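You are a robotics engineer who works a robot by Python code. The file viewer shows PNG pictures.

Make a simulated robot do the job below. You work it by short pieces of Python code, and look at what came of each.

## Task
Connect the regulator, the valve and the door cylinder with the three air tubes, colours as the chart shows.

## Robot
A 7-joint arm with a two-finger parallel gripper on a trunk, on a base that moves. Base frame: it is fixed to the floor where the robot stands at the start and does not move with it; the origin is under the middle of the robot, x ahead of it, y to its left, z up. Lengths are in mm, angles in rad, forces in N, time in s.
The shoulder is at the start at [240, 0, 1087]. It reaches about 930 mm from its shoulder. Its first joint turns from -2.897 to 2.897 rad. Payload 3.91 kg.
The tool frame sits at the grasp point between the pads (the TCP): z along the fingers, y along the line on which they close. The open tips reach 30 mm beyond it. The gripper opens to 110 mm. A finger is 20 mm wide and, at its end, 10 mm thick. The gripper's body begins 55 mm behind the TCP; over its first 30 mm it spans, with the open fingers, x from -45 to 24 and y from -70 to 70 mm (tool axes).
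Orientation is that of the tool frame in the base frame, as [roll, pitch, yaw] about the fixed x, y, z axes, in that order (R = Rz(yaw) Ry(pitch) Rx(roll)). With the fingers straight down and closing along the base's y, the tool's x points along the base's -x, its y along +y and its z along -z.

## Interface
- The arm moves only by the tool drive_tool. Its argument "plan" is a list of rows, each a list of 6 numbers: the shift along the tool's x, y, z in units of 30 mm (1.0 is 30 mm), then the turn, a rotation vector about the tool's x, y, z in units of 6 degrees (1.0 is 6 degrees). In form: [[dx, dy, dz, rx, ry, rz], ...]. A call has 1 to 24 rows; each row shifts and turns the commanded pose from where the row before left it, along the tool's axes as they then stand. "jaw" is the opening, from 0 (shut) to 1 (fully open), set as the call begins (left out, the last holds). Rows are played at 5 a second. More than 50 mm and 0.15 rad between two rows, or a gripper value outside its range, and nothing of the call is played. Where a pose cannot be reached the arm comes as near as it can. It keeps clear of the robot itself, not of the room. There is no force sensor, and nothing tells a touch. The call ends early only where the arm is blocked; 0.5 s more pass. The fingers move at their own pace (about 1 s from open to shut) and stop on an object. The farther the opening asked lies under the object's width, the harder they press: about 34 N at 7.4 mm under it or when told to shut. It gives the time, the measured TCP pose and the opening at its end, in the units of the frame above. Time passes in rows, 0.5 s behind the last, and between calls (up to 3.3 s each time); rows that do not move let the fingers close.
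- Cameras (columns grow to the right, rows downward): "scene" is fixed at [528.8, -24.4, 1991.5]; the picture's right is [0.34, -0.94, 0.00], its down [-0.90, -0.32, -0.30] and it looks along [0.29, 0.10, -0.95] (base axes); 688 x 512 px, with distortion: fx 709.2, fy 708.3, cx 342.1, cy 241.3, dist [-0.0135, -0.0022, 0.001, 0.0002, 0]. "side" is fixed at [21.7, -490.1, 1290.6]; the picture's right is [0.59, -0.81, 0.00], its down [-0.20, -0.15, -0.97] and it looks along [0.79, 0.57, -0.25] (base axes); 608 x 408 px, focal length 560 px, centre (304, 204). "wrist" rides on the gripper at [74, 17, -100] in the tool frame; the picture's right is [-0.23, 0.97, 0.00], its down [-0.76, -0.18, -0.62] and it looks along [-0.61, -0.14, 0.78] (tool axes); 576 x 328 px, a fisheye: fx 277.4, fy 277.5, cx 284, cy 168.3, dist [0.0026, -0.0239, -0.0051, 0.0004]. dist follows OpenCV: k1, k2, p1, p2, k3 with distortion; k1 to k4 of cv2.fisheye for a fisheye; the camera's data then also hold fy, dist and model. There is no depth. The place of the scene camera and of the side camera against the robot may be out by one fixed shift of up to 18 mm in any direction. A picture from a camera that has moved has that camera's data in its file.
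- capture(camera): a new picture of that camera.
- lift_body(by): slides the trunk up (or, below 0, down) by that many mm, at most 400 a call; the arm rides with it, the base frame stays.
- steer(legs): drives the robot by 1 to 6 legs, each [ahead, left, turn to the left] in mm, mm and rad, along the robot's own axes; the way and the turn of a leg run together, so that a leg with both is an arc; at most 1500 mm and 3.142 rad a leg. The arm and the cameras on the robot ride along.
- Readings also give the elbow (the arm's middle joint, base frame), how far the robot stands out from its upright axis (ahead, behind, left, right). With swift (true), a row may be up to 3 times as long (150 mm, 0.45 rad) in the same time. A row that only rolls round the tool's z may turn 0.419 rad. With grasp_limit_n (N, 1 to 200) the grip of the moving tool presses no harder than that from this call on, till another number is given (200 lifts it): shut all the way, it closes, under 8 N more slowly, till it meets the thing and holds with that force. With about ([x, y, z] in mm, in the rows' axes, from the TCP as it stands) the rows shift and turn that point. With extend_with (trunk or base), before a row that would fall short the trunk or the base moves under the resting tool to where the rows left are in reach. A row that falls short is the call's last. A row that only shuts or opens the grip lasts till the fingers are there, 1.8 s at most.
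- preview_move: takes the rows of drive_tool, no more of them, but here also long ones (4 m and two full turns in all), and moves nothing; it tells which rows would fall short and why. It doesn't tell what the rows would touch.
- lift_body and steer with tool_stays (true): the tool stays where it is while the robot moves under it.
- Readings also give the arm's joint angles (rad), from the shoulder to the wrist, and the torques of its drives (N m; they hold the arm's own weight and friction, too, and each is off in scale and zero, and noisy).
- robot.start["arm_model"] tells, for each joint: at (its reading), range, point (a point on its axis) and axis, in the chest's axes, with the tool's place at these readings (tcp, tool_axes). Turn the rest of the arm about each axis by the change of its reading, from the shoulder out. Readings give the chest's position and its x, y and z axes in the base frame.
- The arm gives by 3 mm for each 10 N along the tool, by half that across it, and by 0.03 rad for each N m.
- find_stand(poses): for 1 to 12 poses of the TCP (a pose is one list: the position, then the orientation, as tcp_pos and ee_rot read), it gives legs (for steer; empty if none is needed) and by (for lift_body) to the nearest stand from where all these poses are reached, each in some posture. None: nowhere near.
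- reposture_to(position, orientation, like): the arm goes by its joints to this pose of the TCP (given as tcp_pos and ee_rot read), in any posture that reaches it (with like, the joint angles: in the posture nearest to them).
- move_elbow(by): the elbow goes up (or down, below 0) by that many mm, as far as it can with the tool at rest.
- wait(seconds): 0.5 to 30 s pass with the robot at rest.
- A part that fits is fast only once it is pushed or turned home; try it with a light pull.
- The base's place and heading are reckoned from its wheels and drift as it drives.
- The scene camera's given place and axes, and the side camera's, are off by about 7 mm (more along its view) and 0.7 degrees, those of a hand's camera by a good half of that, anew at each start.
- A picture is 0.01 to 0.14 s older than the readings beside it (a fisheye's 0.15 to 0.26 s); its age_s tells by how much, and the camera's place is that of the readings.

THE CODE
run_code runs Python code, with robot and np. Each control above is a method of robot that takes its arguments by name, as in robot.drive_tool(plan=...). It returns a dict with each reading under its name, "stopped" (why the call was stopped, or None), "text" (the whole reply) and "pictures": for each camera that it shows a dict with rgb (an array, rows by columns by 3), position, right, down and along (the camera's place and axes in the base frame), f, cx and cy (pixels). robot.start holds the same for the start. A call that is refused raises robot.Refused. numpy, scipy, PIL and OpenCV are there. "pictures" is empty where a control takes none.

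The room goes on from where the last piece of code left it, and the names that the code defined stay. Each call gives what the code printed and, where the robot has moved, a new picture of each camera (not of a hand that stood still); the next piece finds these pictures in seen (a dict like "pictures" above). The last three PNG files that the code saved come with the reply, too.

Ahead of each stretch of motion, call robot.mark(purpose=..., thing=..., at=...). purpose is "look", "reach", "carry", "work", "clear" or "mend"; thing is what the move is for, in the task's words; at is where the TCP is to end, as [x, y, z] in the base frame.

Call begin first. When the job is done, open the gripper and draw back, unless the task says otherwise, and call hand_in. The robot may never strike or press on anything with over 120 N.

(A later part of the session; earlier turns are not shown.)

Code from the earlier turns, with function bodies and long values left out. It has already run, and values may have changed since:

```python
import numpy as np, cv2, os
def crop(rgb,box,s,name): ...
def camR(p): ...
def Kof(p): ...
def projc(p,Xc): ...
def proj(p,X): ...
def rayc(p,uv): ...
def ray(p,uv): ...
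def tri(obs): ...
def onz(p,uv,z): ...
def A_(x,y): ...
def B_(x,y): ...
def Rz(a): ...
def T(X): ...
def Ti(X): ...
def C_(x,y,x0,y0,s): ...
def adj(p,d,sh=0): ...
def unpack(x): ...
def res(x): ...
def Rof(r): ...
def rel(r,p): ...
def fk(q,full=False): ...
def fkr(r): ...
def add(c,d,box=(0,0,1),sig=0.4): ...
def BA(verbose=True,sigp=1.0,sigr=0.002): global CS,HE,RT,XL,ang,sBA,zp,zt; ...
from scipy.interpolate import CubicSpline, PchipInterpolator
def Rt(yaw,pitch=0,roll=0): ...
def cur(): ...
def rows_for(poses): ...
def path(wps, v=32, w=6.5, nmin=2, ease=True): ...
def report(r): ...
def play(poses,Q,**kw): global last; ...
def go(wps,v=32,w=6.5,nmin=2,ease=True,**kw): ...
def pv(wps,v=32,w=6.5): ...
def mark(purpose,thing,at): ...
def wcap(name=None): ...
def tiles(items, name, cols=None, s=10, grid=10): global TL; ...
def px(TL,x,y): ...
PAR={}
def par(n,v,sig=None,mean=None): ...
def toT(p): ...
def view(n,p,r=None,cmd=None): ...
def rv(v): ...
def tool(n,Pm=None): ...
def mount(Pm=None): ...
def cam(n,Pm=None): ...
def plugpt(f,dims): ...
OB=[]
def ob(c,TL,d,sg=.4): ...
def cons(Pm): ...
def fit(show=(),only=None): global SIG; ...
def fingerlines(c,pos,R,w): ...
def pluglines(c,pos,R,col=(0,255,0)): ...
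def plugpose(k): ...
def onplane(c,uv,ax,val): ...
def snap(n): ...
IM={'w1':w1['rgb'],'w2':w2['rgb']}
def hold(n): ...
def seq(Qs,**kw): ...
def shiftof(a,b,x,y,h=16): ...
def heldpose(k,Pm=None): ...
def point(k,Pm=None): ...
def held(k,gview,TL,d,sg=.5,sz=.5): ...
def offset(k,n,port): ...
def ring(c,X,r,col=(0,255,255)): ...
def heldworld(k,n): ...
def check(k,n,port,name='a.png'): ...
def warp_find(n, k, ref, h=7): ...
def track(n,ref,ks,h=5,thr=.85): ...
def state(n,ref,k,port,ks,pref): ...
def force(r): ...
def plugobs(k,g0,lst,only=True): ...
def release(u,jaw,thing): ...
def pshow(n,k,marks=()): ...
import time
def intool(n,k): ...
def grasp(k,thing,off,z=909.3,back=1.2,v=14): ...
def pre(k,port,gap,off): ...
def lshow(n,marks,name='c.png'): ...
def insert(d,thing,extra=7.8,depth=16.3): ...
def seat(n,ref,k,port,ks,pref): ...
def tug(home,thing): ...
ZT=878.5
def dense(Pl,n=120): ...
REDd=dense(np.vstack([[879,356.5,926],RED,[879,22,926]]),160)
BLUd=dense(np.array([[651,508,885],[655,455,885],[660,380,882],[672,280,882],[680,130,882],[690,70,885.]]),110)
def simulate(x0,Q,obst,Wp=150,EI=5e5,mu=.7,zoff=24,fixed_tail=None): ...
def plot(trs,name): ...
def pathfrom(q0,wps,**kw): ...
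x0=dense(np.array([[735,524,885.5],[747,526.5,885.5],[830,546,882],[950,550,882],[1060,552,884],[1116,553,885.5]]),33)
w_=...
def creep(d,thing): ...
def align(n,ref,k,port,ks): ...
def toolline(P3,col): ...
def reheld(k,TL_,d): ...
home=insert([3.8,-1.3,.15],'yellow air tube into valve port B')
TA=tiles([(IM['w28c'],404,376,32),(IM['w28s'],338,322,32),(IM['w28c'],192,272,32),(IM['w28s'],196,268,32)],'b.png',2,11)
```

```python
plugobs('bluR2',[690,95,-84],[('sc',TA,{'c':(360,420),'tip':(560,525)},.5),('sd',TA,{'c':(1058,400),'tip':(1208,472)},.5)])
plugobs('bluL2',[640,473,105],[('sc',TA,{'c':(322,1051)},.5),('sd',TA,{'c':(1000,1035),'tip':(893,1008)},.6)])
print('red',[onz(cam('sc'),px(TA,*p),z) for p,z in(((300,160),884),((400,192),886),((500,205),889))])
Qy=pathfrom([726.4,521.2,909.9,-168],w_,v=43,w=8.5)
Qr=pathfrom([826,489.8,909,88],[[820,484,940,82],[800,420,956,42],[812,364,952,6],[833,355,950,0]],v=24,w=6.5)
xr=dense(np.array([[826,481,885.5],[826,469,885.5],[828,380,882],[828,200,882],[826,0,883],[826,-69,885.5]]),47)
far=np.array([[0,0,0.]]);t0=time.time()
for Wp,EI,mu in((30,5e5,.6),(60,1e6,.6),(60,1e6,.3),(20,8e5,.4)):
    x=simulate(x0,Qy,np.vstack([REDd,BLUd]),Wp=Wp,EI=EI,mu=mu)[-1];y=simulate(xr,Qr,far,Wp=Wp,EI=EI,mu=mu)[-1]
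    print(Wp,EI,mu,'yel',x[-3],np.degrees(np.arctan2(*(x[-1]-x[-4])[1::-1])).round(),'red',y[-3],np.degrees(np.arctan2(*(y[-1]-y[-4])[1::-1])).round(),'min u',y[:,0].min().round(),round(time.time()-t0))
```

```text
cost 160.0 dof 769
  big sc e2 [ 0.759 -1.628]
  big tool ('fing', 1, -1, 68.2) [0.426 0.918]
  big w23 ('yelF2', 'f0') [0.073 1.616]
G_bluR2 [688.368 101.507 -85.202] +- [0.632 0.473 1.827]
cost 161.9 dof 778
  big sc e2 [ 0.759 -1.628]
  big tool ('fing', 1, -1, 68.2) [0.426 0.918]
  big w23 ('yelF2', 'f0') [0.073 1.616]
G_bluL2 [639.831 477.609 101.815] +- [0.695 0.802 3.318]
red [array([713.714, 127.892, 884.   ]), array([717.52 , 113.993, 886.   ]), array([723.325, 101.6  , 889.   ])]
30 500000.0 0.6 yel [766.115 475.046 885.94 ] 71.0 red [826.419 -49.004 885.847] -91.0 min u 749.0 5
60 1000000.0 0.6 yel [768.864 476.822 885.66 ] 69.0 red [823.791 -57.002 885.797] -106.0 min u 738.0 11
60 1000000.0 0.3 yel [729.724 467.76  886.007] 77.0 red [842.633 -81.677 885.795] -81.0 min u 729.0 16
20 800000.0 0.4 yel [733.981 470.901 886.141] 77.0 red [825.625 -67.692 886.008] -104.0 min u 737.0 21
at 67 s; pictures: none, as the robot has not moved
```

```python
def simulate(x0,Q,obst,Wp=150,EI=5e5,mu=.7,zoff=24,damp=2.,mup=None,fixed_tail=None):
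    x=x0.copy();n=len(x);l=np.linalg.norm(np.diff(x,axis=0),axis=1).mean();v=np.zeros_like(x);g=9810.;m=np.full(n,l);m[-4:]+=Wp/4
    MU=np.full(n,mu);MU[-4:]=mup or mu
    rad=np.full(n,3.2);rad[-4:-1]=7;kb=np.full(n-2,EI*g/l**3);kb[-3:]*=3;ks=l*1100**2;dt=min(4e-4,1.2*l*l/4/np.sqrt(EI*g));tr=[]
    Tq=np.arange(len(Q))*.2;fq=PchipInterpolator(Tq,Q);N=int((Tq[-1]+.6)/dt);qq=fq(np.minimum(np.arange(N)*dt,Tq[-1]))
    from scipy.spatial import cKDTree;kd=cKDTree(obst)
    for it in range(N):
        q=qq[it];dv=np.array([np.cos(np.radians(q[3])),np.sin(np.radians(q[3])),0]);x[0]=q[:3]-[0,0,zoff]-dv*(21-l);x[1]=x[0]-l*dv;v[:2]=0
        if fixed_tail is not None: x[-len(fixed_tail):]=fixed_tail;v[-len(fixed_tail):]=0
        e=x[1:]-x[:-1];L=np.linalg.norm(e,axis=1)[:,None];t=e/L;f=np.zeros_like(x);fs=ks*(L-l)*t;f[:-1]+=fs;f[1:]-=fs
        c=kb[:,None]*(x[2:]-2*x[1:-1]+x[:-2]+dt*(v[2:]-2*v[1:-1]+v[:-2])*.3);f[2:]-=c;f[1:-1]+=2*c;f[:-2]-=c
        f[:,2]-=m*g
        if it%10==0: ni=kd.query(x)[1]
        d=x-obst[ni];dn=np.linalg.norm(d,axis=1)+1e-6;pen=np.maximum(9-dn,0);f+=(pen*l*300**2/dn)[:,None]*d
        f[:,1]-=np.maximum(x[:,1]-603,0)*l*300**2
        v+=dt*(f/m[:,None]-damp*v)
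        on=(x[:,2]+dt*v[:,2]<ZT+rad)&(x[:,0]>579)&(x[:,1]<572)&(x[:,2]>ZT-5)
        jn=np.where(on,(ZT+rad-x[:,2])/dt-v[:,2],0);v[:,2]+=jn;sp=np.linalg.norm(v[:,:2],axis=1)+1e-9;v[:,:2]*=np.maximum(0,1-MU*jn/sp)[:,None]
        x+=dt*v
        if it%int(.4/dt)==0: tr.append(x.copy())
    return tr+[x.copy()]
hd_=lambda x:np.degrees(np.arctan2(*(x[-1]-x[-4])[1::-1])).round()
t0=time.time()
for Wp,EI,mu,mup in((150,6e5,.15,.3),(100,1.5e6,.3,.5),(150,2.5e6,.5,.5),(60,1e6,.15,.4),(250,2e6,.25,.25)):
    x=simulate(x0,Qy,np.vstack([REDd,BLUd]),Wp=Wp,EI=EI,mu=mu,mup=mup)[-1];y=simulate(xr,Qr,far,Wp=Wp,EI=EI,mu=mu,mup=mup)[-1]
    print(Wp,EI,mu,mup,'yel',x[-3],hd_(x),'red',y[-3],hd_(y),'min u',y[:,0].min().round(),round(time.time()-t0))
```

```text
150 600000.0 0.15 0.3 yel [764.511 470.907 885.554] 68.0 red [836.154 -57.885 885.543] -56.0 min u 703.0 4
100 1500000.0 0.3 0.5 yel [755.555 474.283 885.597] 72.0 red [843.95  -66.312 885.727] -60.0 min u 711.0 8
150 2500000.0 0.5 0.5 yel [744.492 475.572 885.512] 76.0 red [857.37  -61.417 885.679] -59.0 min u 714.0 13
60 1000000.0 0.15 0.4 yel [746.345 471.841 886.053] 74.0 red [838.818 -68.215 885.833] -58.0 min u 709.0 17
250 2000000.0 0.25 0.25 yel [728.109 468.885 885.521] 78.0 red [850.79  -56.875 885.524] -54.0 min u 706.0 22
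at 67 s; pictures: none, as the robot has not moved
```

```python
scp=cam('sc')
bl=[(404,382),(385,370),(365,361),(340,346),(315,329),(290,311),(262,299),(235,288),(205,276),(189,271.5)]
BL=np.array([onz(scp,p,884) for p in bl]);print(BL)
YEL=np.array([[879,277,926],[843,277,926],[790,280,918],[750,278,905],[722,255,893],[718,222,890],[745,198,900],[795,186,918],[843,182,926],[879,182,926.]])
obst=np.vstack([REDd,dense(YEL,120)])
def rod(Pl,first):
    Pl=np.array(Pl);d0=(Pl[1]-Pl[0]);d0/=np.linalg.norm(d0);d1=Pl[-1]-Pl[-2];d1/=np.linalg.norm(d1)
    return dense(np.vstack([Pl[0]+9*d0,Pl[1:],Pl[-1]+30*d1]),35)
xA=rod(BL,0);xB=rod(BL[::-1],0)
wA=[[690,104,945,-83],[730,170,985,-62],[790,280,985,-22],[822,314,958,-3],[842,316,951,0]]
wA2=[[690,106,945,-83],[745,150,985,-58],[805,255,990,-20],[826,312,960,-3],[842,316,951,0]]
wB=[[645,475,945,98],[720,470,965,60],[790,455,958,15],[842,451,951,0]]
trs=[]
for x_,q_,w2_ in((xA,[688,101,909.5,-85],wA),(xA,[688,101,909.5,-85],wA2),(xB,[640,477,909.5,102],wB)):
    Q=pathfrom(q_,w2_,v=26,w=7)
    for Wp,EI,mu,mup in((100,1.5e6,.3,.5),(60,1e6,.15,.4)):
        tr=simulate(x_,Q,obst,Wp=Wp,EI=EI,mu=mu,mup=mup);x=tr[-1];print(x[-3],hd_(x),x[:,0].min(),max(t[:,1].max() for t in tr))
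    trs.append(tr)
BLUd=dense(YEL,60);plot(trs,'a.png')
```

```text
[[687.814 101.614 884.   ]
 [686.564 135.311 884.   ]
 [680.624 168.047 884.   ]
 [677.901 212.604 884.   ]
 [677.702 259.552 884.   ]
 [678.789 308.143 884.   ]
 [669.408 355.626 884.   ]
 [659.518 401.343 884.   ]
 [648.119 452.463 884.   ]
 [639.515 478.006 884.   ]]
[657.836 562.053 885.788] 79.0 645.1867301712338 585.3062542233152
[645.676 570.992 885.843] 87.0 643.2073846065025 594.6500679493439
[640.17  551.964 885.802] 82.0 632.7870513514529 575.4462020375702
[629.397 559.949 885.843] 91.0 629.1493665524386 583.6341445776371
[681.957 143.691 885.773] -95.0 679.6996709223276 467.8621826625117
[678.13 146.85 885.84] -96.0 675.7014304590971 467.88374590587676
at 67 s; pictures: none, as the robot has not moved
```

View /workdir/runs/start0/a.png

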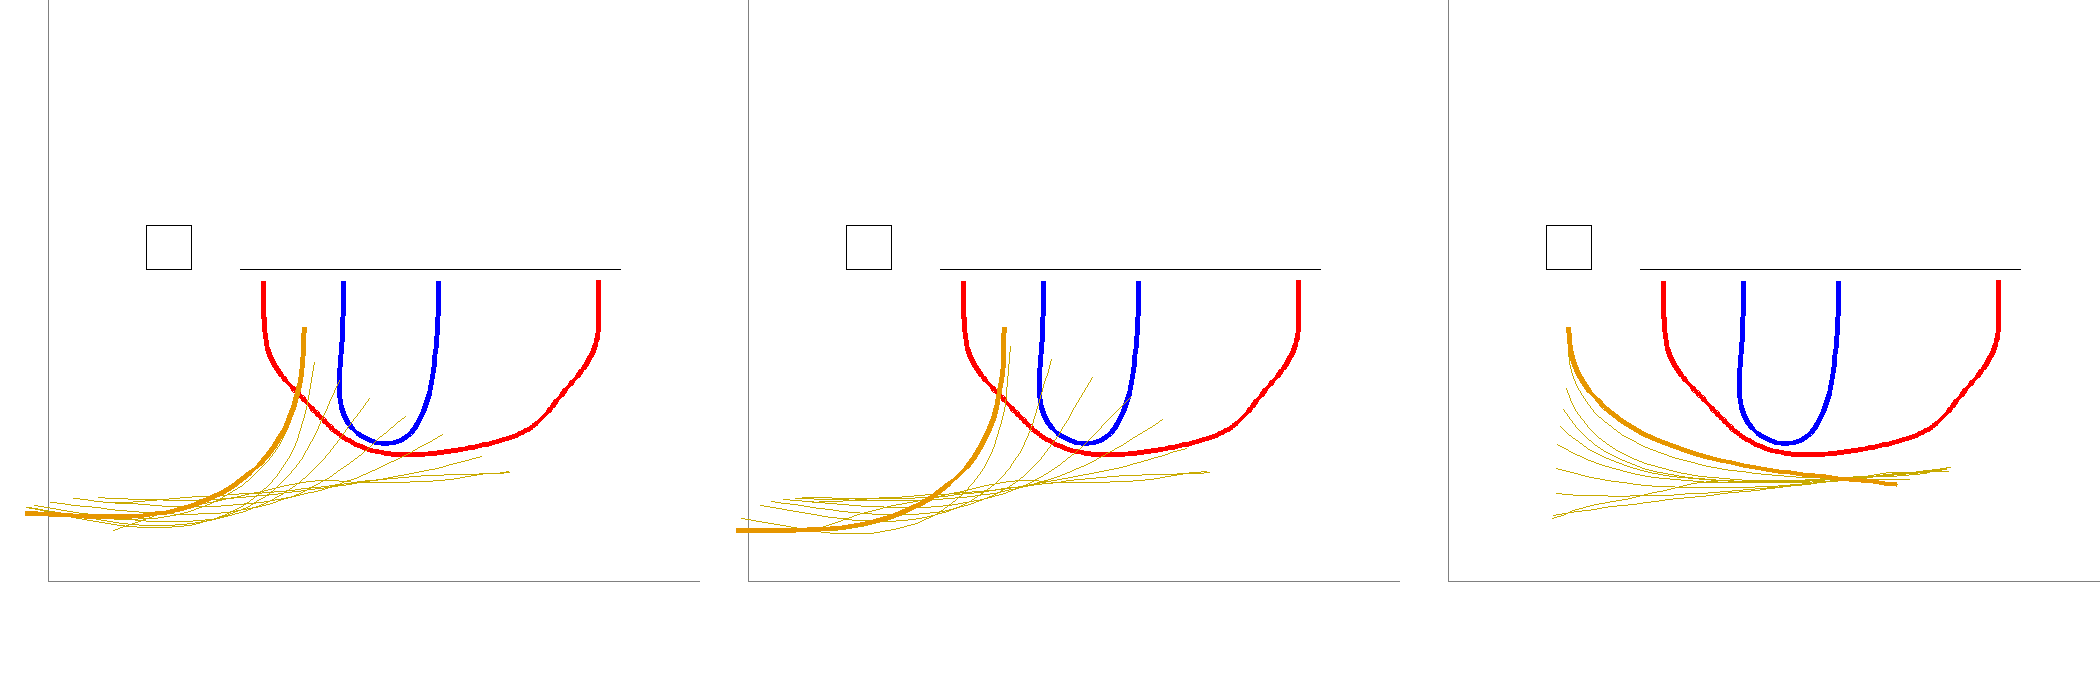

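```python
g=PAR['G_bluL2'];yw=103.;dv=np.array([np.cos(np.radians(yw)),np.sin(np.radians(yw))]);tL=g[:2]-2*dv-[1.2,1.5];c=cur()
wpL=[[856,c[1]+2,980,2],[780,350,995,38],[tL[0]+16,tL[1]-14,965,yw-9],[*tL,936,yw]]
pv(wpL+[[*tL,909.5,yw]],v=36,w=8)
trs=[]
for w2_ in ([[645,474,942,96],[700,460,958,45],[775,452,955,8],[842,451,951,0],[862,451,951,0]],[[645,474,942,94],[675,462,955,50],[750,452,954,8],[842,451,951,0],[862,451,951,0]]):
    Q=pathfrom([640,477,909.5,103],w2_,v=26,w=7.5)
    for Wp,EI,mu,mup in((100,1.5e6,.3,.5),(60,1e6,.15,.4)):
        tr=simulate(xB,Q,obst,Wp=Wp,EI=EI,mu=mu,mup=mup);x=tr[-1];print(len(Q),x[-3],hd_(x),min(t[:,0].min() for t in tr))
    trs.append(tr)
plot(trs,'a.png')
```

```text
17 rows
every row is in reach
20 [675.522 153.615 885.795] -101.0 641.8536768442553
20 [667.367 159.2   885.838] -102.0 641.8772936308243
21 [673.295 154.473 885.796] -101.0 634.5245007610811
21 [663.277 160.936 885.84 ] -103.0 633.3039824219119
at 67 s; pictures: scene, wrist, side, a.png
```

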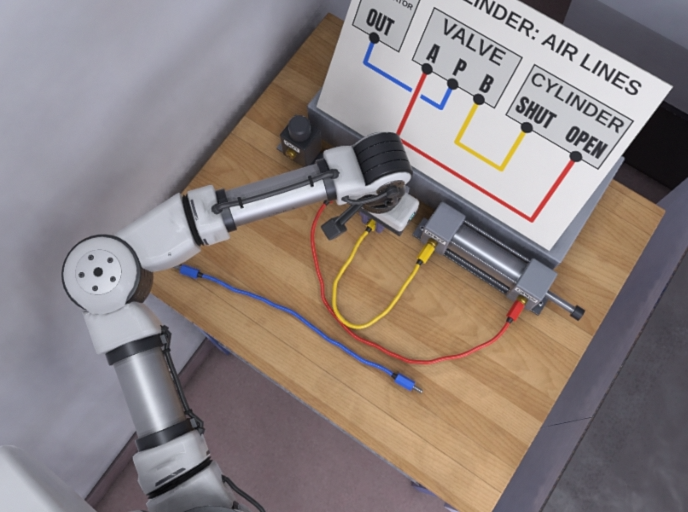

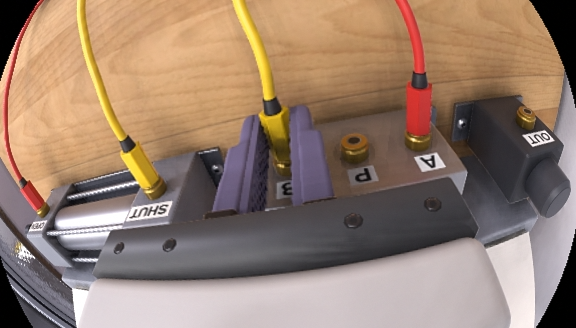

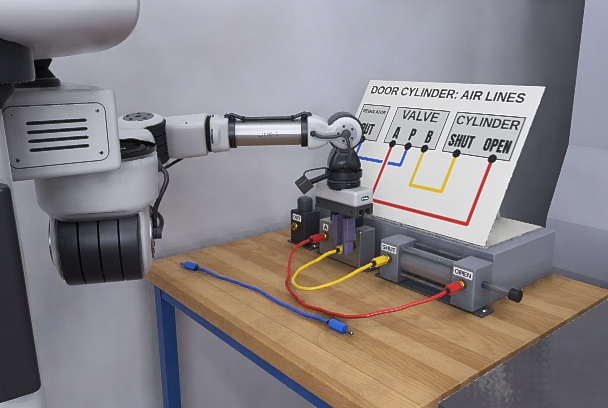

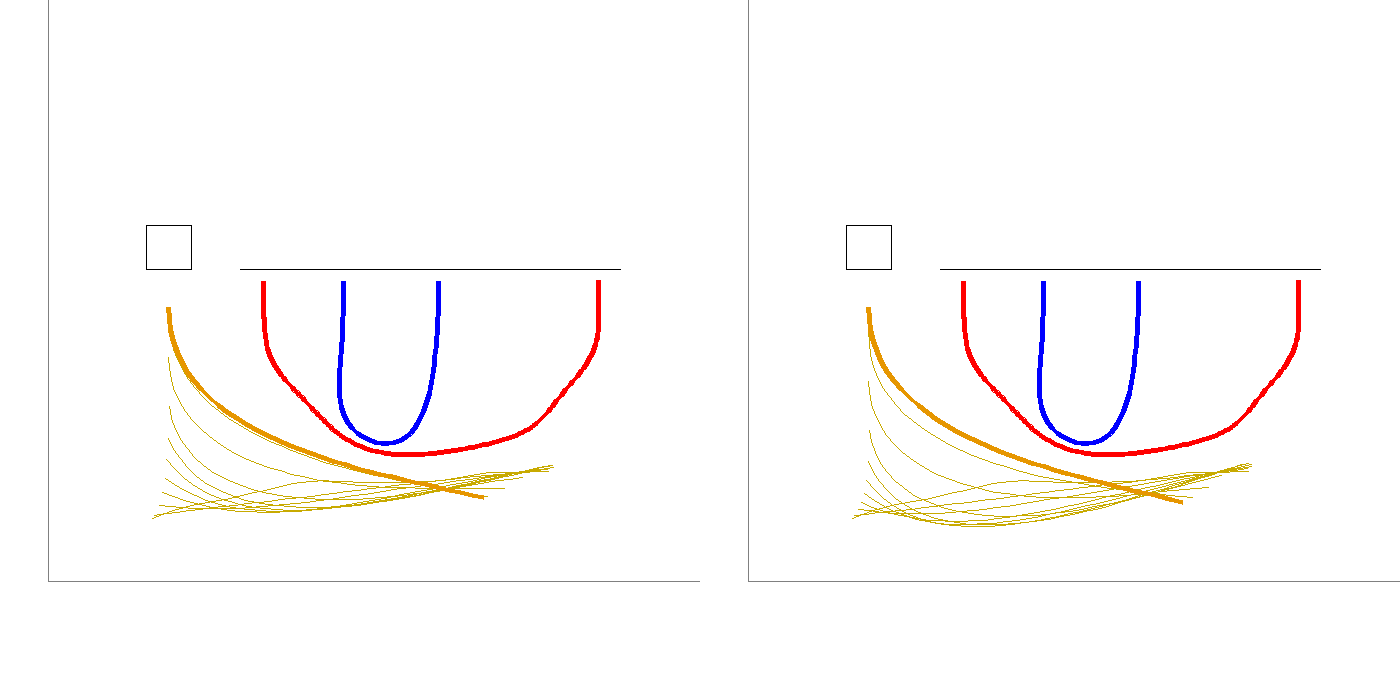

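```python
r=release(home,0.3,'yellow air tube at valve port B')
mark('reach','blue air tube, left plug',[*tL,909.5])
if r['gripper_width']>24: r=go(wpL,v=36,w=8)
```

```text
t 67.4 stopped None cmd [861.793 274.739 951.101   0.   ] tcp [862.25  276.304 951.6  ] fk [861.824 277.493 951.754] rot err [ 0.001  0.002 -0.   ] w 33.8
  q [-1.204, 1.737, 1.522, 1.759, -1.744, -1.588, -0.651] tau [0.31, 15.92, -8.65, -1.88, -0.13, -0.12, 0.03] elbow [ 554.564  465.58  1145.1  ] chest z 1083.5
t 71.0 stopped None cmd [639.081 474.16  936.    103.   ] tcp [639.111 477.615 934.7  ] fk [639.776 477.355 936.261] rot err [0.007 0.    0.003] w 33.8
  q [-2.016, 1.808, 1.557, 2.108, -1.78, -1.457, -1.967] tau [-0.04, 13.87, -7.98, -1.55, -0.06, -0.05, -0.02] elbow [ 278.086  504.836 1171.7  ] chest z 1087.9
at 71 s; pictures: scene, wrist, side
```

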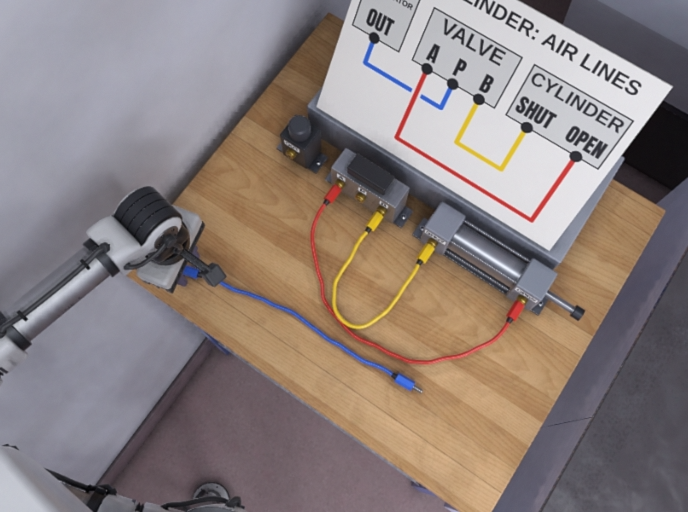

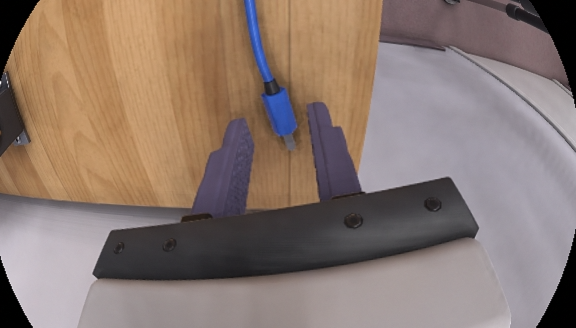

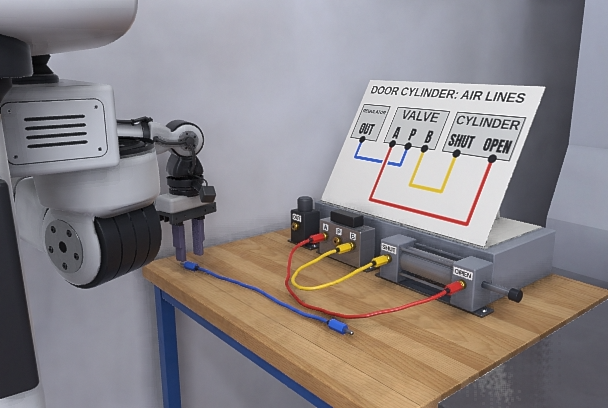

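```python
im=snap('w29');intool('w29','bluL2');TA,_=pshow('w29','bluL2')
```

```text
tool [639.606 478.029 935.295] tool-cmd [ 0.525  3.869 -0.705] plug in tool [ 0.44   0.16  49.608] tip clearance [26.511] heading diff -1.1848084717344136
at 71 s; pictures: a.png
```

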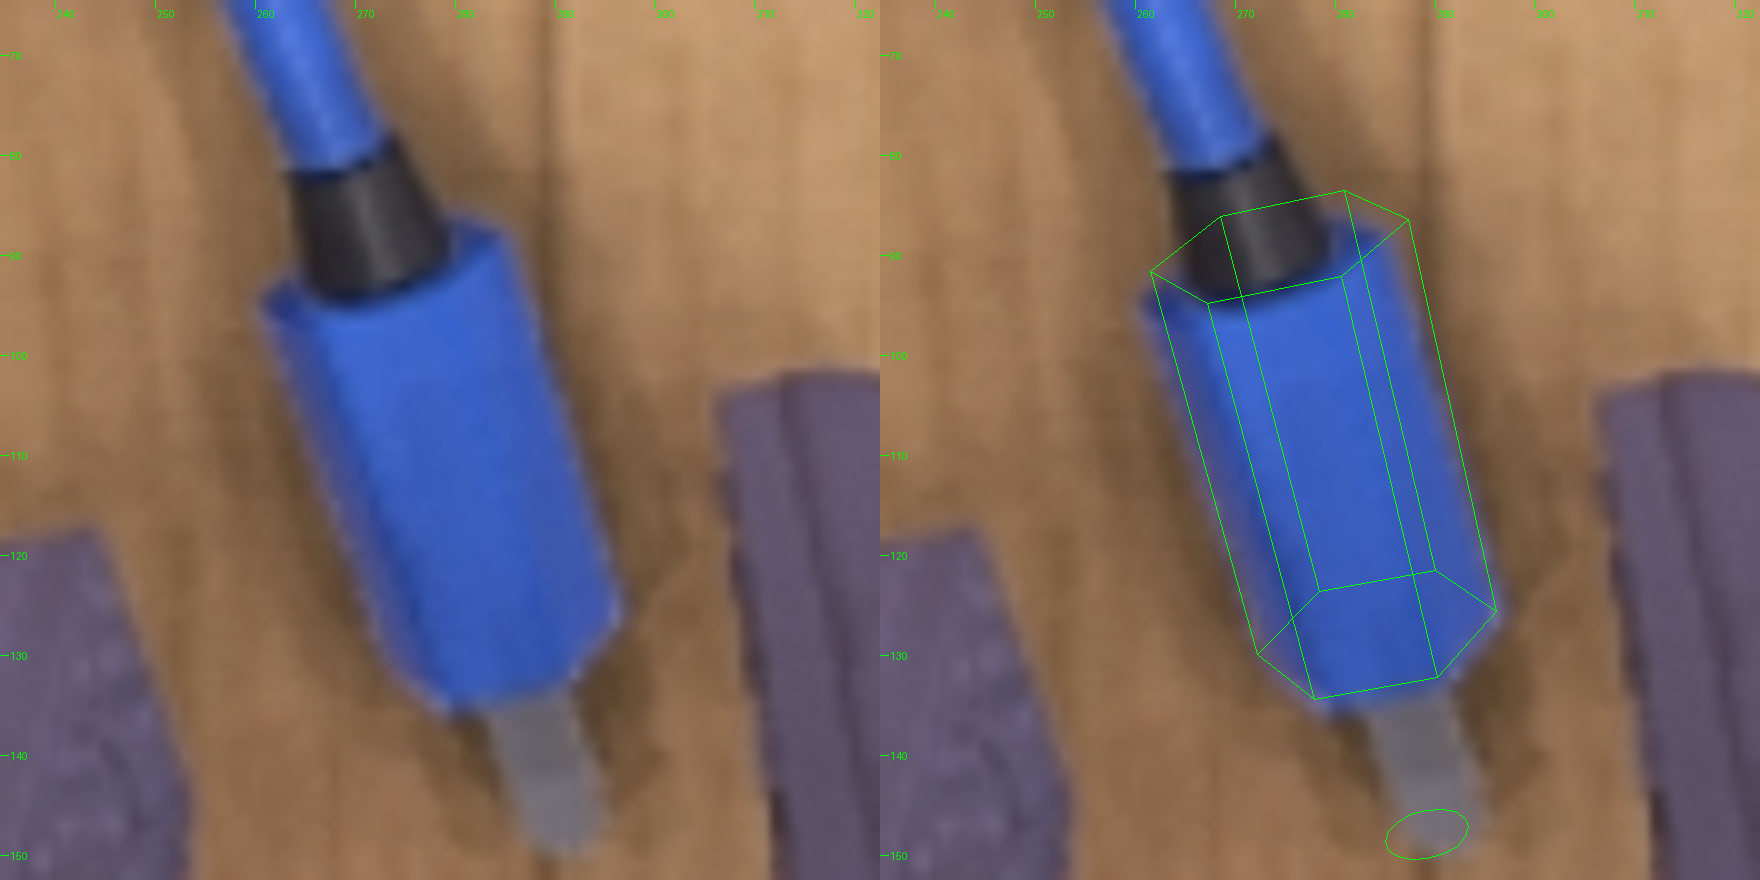

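```python
ob('w29',TA,{('bluL2',f):xy for f,xy in dict(r3=(260,298),r2=(322,325),r0=(507,232),f0=(626,618),f1=(566,684),f2=(448,717),f3=(387,672),tiptop=(572,858)).items()},.45)
fit(['G_bluL2'],only=['G_bluL2','v_w29']);intool('w29','bluL2')
off=.6*(tool('w29')[0]-cur()[:3])[:2]+.4*np.array([1.2,1.5])
r=grasp('bluL2','blue air tube, left plug',off,z=909.7,back=1.8)
```

```text
cost 168.4 dof 797
  big sc e2 [ 0.759 -1.628]
  big tool ('fing', 1, -1, 68.2) [0.426 0.918]
  big w23 ('yelF2', 'f0') [0.073 1.616]
G_bluL2 [640.148 477.686 105.074] +- [0.4   0.552 0.401]
tool [639.895 476.957 935.395] tool-cmd [ 0.813  2.797 -0.605] plug in tool [-0.678 -0.13  49.709] tip clearance [26.611] heading diff 2.073533961342733
t 72.3 stopped None cmd [639.648 473.67  909.7   105.074] tcp [640.308 475.45  909.1  ] fk [640.707 475.062 910.756] rot err [0.003 0.001 0.004] w 33.8
  q [-2.002, 1.794, 1.614, 2.117, -1.738, -1.417, -2.016] tau [-0.07, 13.47, -7.6, -1.7, -0.17, -0.02, 0.04] elbow [ 283.91   506.282 1163.3  ] chest z 1085.9
t 73.4 stopped None cmd [639.648 473.67  909.7   105.074] tcp [640.334 475.353 909.1  ] fk [640.925 474.673 910.318] rot err [0.003 0.001 0.004] w 14.8
  q [-2.002, 1.792, 1.614, 2.117, -1.738, -1.417, -2.016] tau [-0.71, 13.65, -8.12, -1.41, -0.01, 0.0, -0.06] elbow [ 283.91   506.282 1163.3  ] chest z 1085.9
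at 73 s; pictures: scene, wrist, side
```

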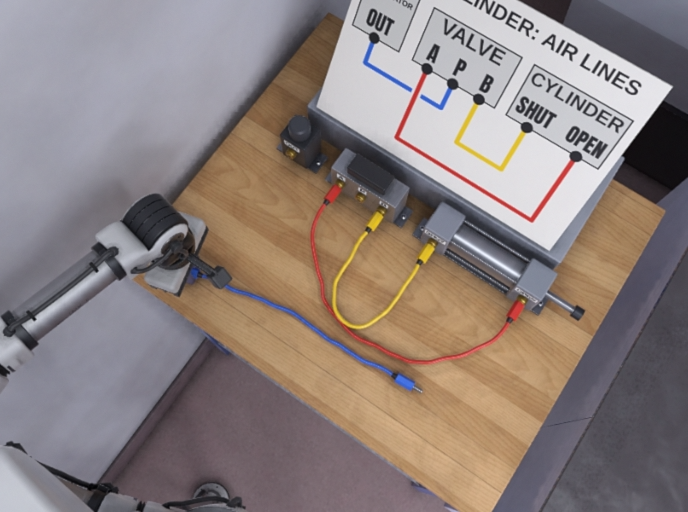

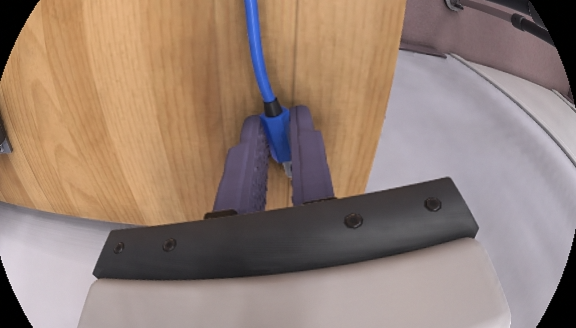

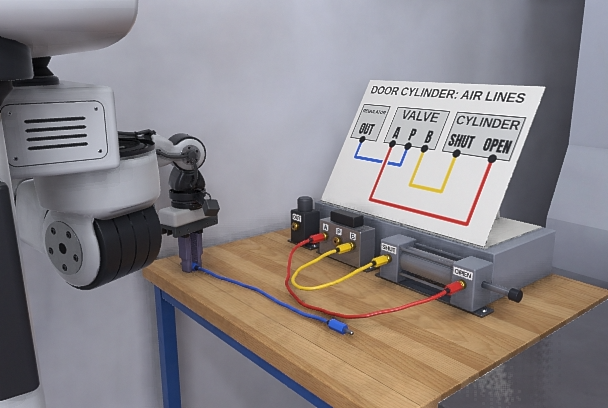

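```python
im=snap('w30');print(tool('w30')[0]-cur()[:3])
TC=tiles([(im,278,138,44),(IM['w26'],278,138,44)],'a.png',2,10)
```

```text
[1.487 1.813 0.031]
at 73 s; pictures: a.png
```

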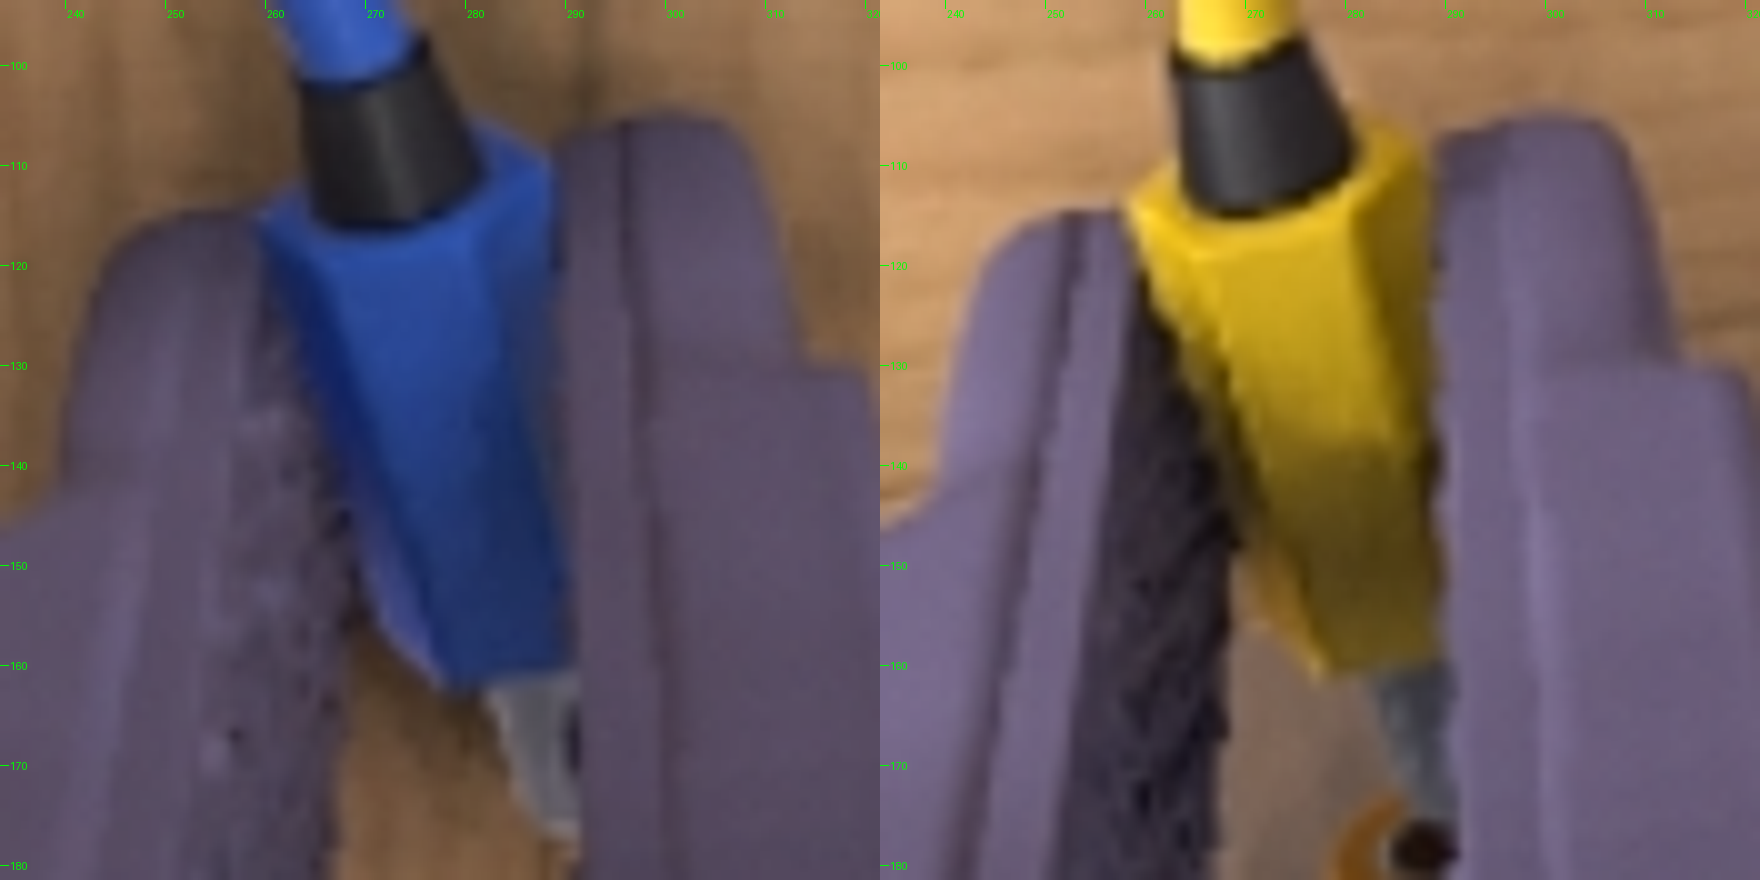

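```python
held('bluL','w30',TC,dict(r3=(256,222),r2=(322,268),r1=(470,240),r0=(553,162),f2=(444,692),f3=(386,636),tiptop=(575,842)),sz=.7)
fit(['H_bluL'],only=['H_bluL','v_w30'])
tO=pre('bluL','OUT',5,[1.4,1.5,-.6]);print(tO)
mark('carry','blue air tube to regulator port OUT',tO)
r=go([[645,472,942,97],[700,460,958,46],[775,452,955,8],[820,tO[1],tO[2]+.5,.5],[*tO,0]],v=25,w=7.5)
```

```text
cost 169.8 dof 824
  big sc e2 [ 0.759 -1.628]
  big tool ('fing', 1, -1, 68.2) [0.426 0.918]
  big w23 ('yelF2', 'f0') [0.073 1.616]
H_bluL [-2.594  0.038 23.951 -0.02  -0.003  0.007] +- [0.429 0.157 0.668 0.024 0.011 0.006]
[839.869 450.859 951.317]
t 77.4 stopped None cmd [839.869 450.859 951.317   0.   ] tcp [840.941 452.135 951.6  ] fk [840.782 451.147 951.796] rot err [ 0.002 -0.001  0.001] w 14.8
  q [-1.431, 1.698, 1.522, 1.576, -1.702, -1.616, -0.241] tau [-0.69, 17.62, -8.06, -0.83, 0.03, 0.05, -0.01] elbow [ 480.61   505.927 1136.2  ] chest z 1087.7
at 77 s; pictures: scene, wrist, side
```

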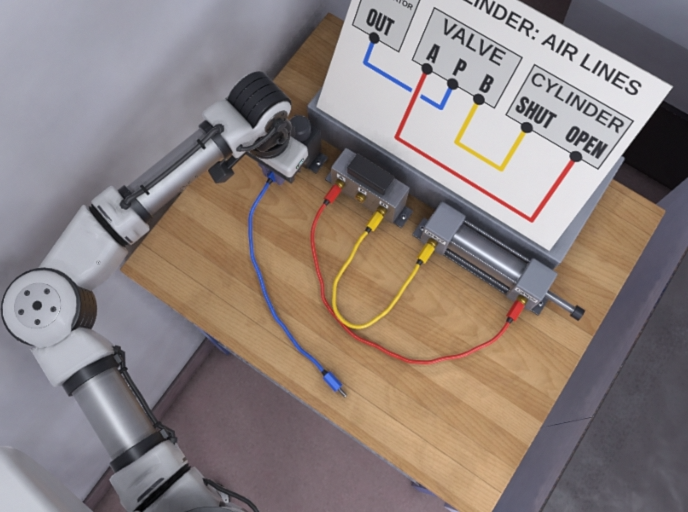

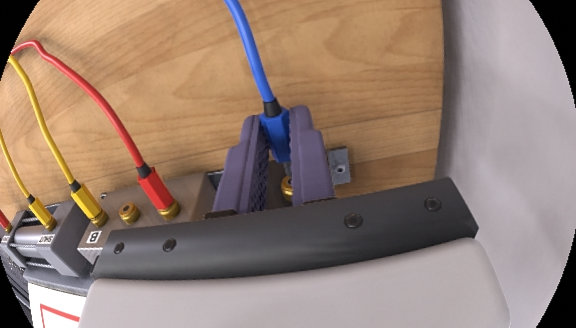

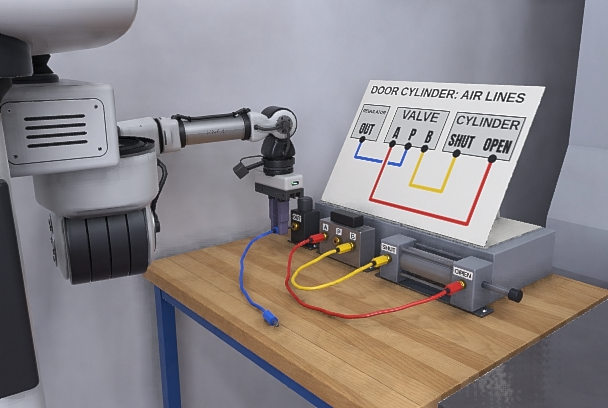

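```python
im=snap('w31')
offset('bluL','w31','OUT');check('bluL','w31','OUT');TB=lshow('w31',['hOUT','hP','scr1','scrv','scr2'])
TC=tiles([(IM['w31'],278,142,44),(IM['w30'],278,142,44)],'b.png',2,10)
```

```text
tip [873.919 451.688 927.69 ] hole [879.092 452.18  926.848] hole-tip [ 5.173  0.492 -0.842] axis yaw/pitch -0.4245270500898545 0.2110540680303832 fixture yaw [0.028]
['hOUT', 'hP', 'scr1', 'scrv', 'scr2']
at 77 s; pictures: a.png, c.png, b.png
```

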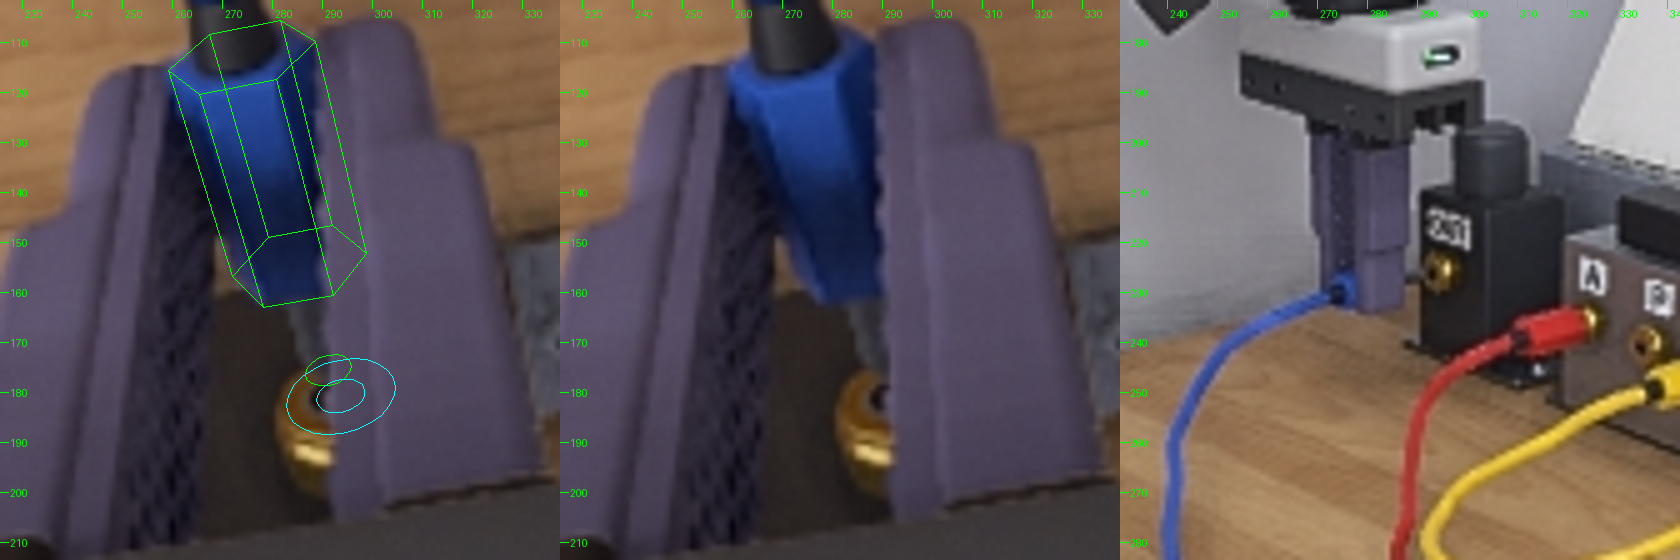

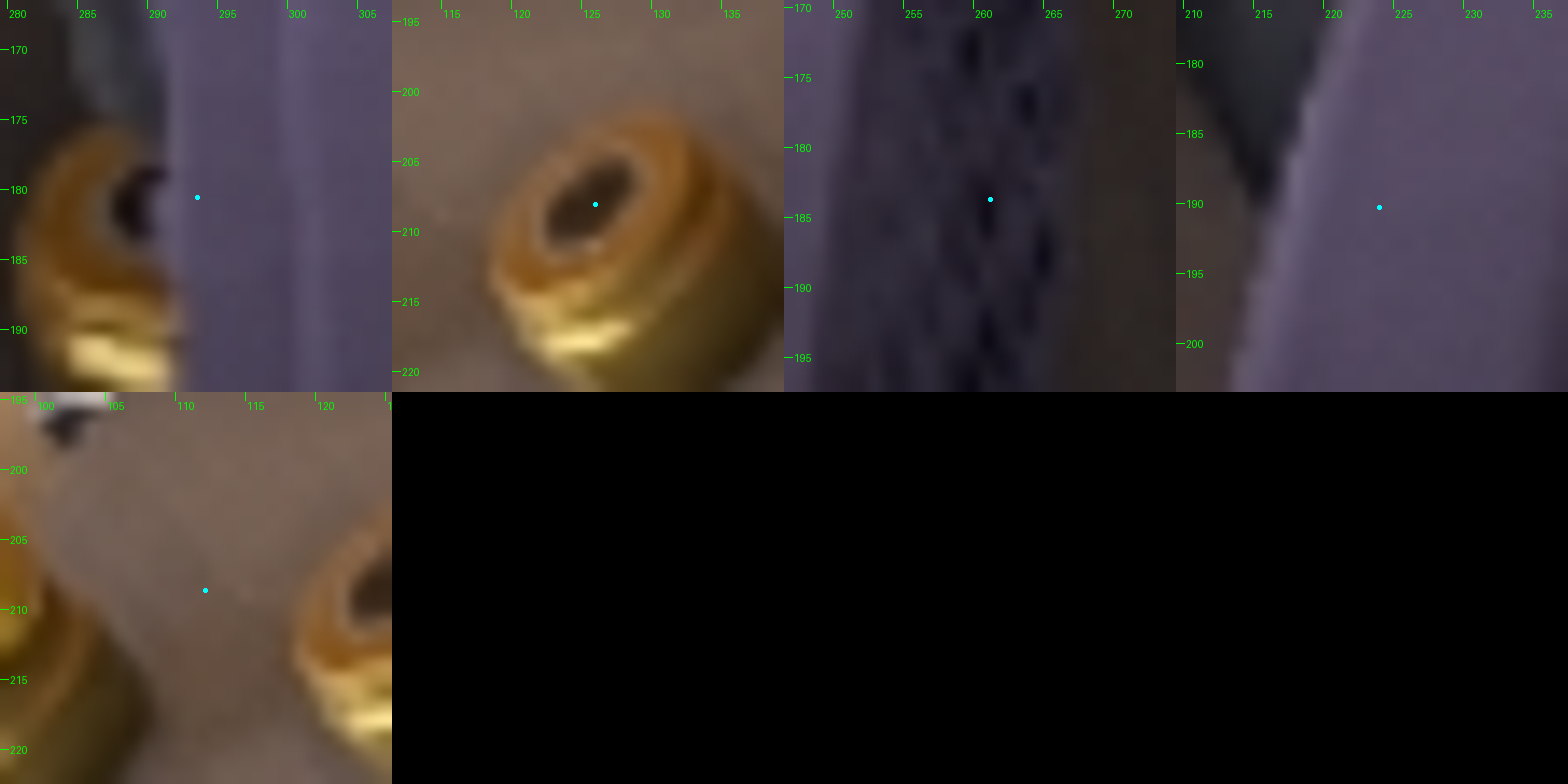

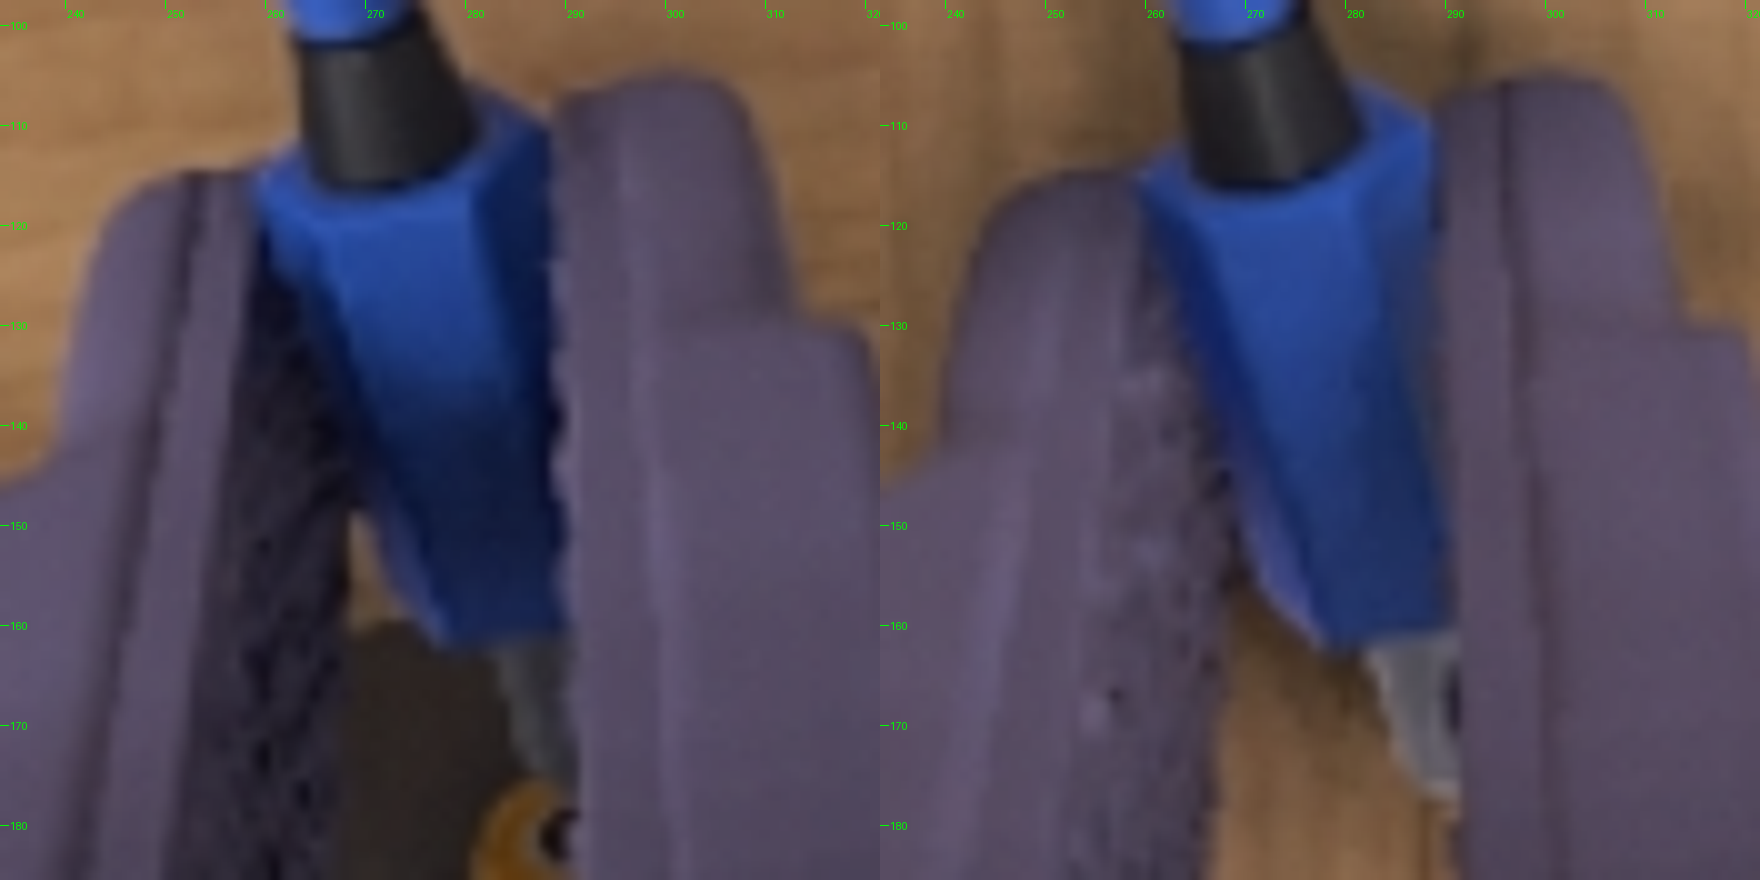

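```python
ob('w31',TB,{'hP':(589,204)},.25);OB.append(('w31','hOUT',np.array([292.0,180.7]),.4))
reheld('bluL',TC,dict(r3=(255,185),r2=(320,228),r1=(472,195),r0=(550,125),f2=(446,650),f3=(388,593),tiptop=(580,795)))
fit(['H_bluL','v_w31'],only=['H_bluL','v_w31','v_w30']);print(tool('w31')[0]-cur()[:3]);d=offset('bluL','w31','OUT');check('bluL','w31','OUT')
```

```text
cost 172.9 dof 831
  big sc e2 [ 0.759 -1.628]
  big tool ('fing', 1, -1, 68.2) [0.426 0.918]
  big w23 ('yelF2', 'f0') [0.073 1.616]
H_bluL [-2.607  0.036 24.187 -0.01   0.005  0.001] +- [0.437 0.158 0.677 0.024 0.012 0.006]
v_w31 [ 0.017  0.729  0.053 -0.    -0.    -0.   ] +- [0.282 0.281 0.318 0.002 0.002 0.002]
[1.221 1.774 0.263]
tip [873.957 452.587 927.285] hole [879.092 452.18  926.848] hole-tip [ 5.136 -0.406 -0.437] axis yaw/pitch -0.0765092121080013 -0.21124899621130375 fixture yaw [0.028]
at 77 s; pictures: a.png, b.png
```

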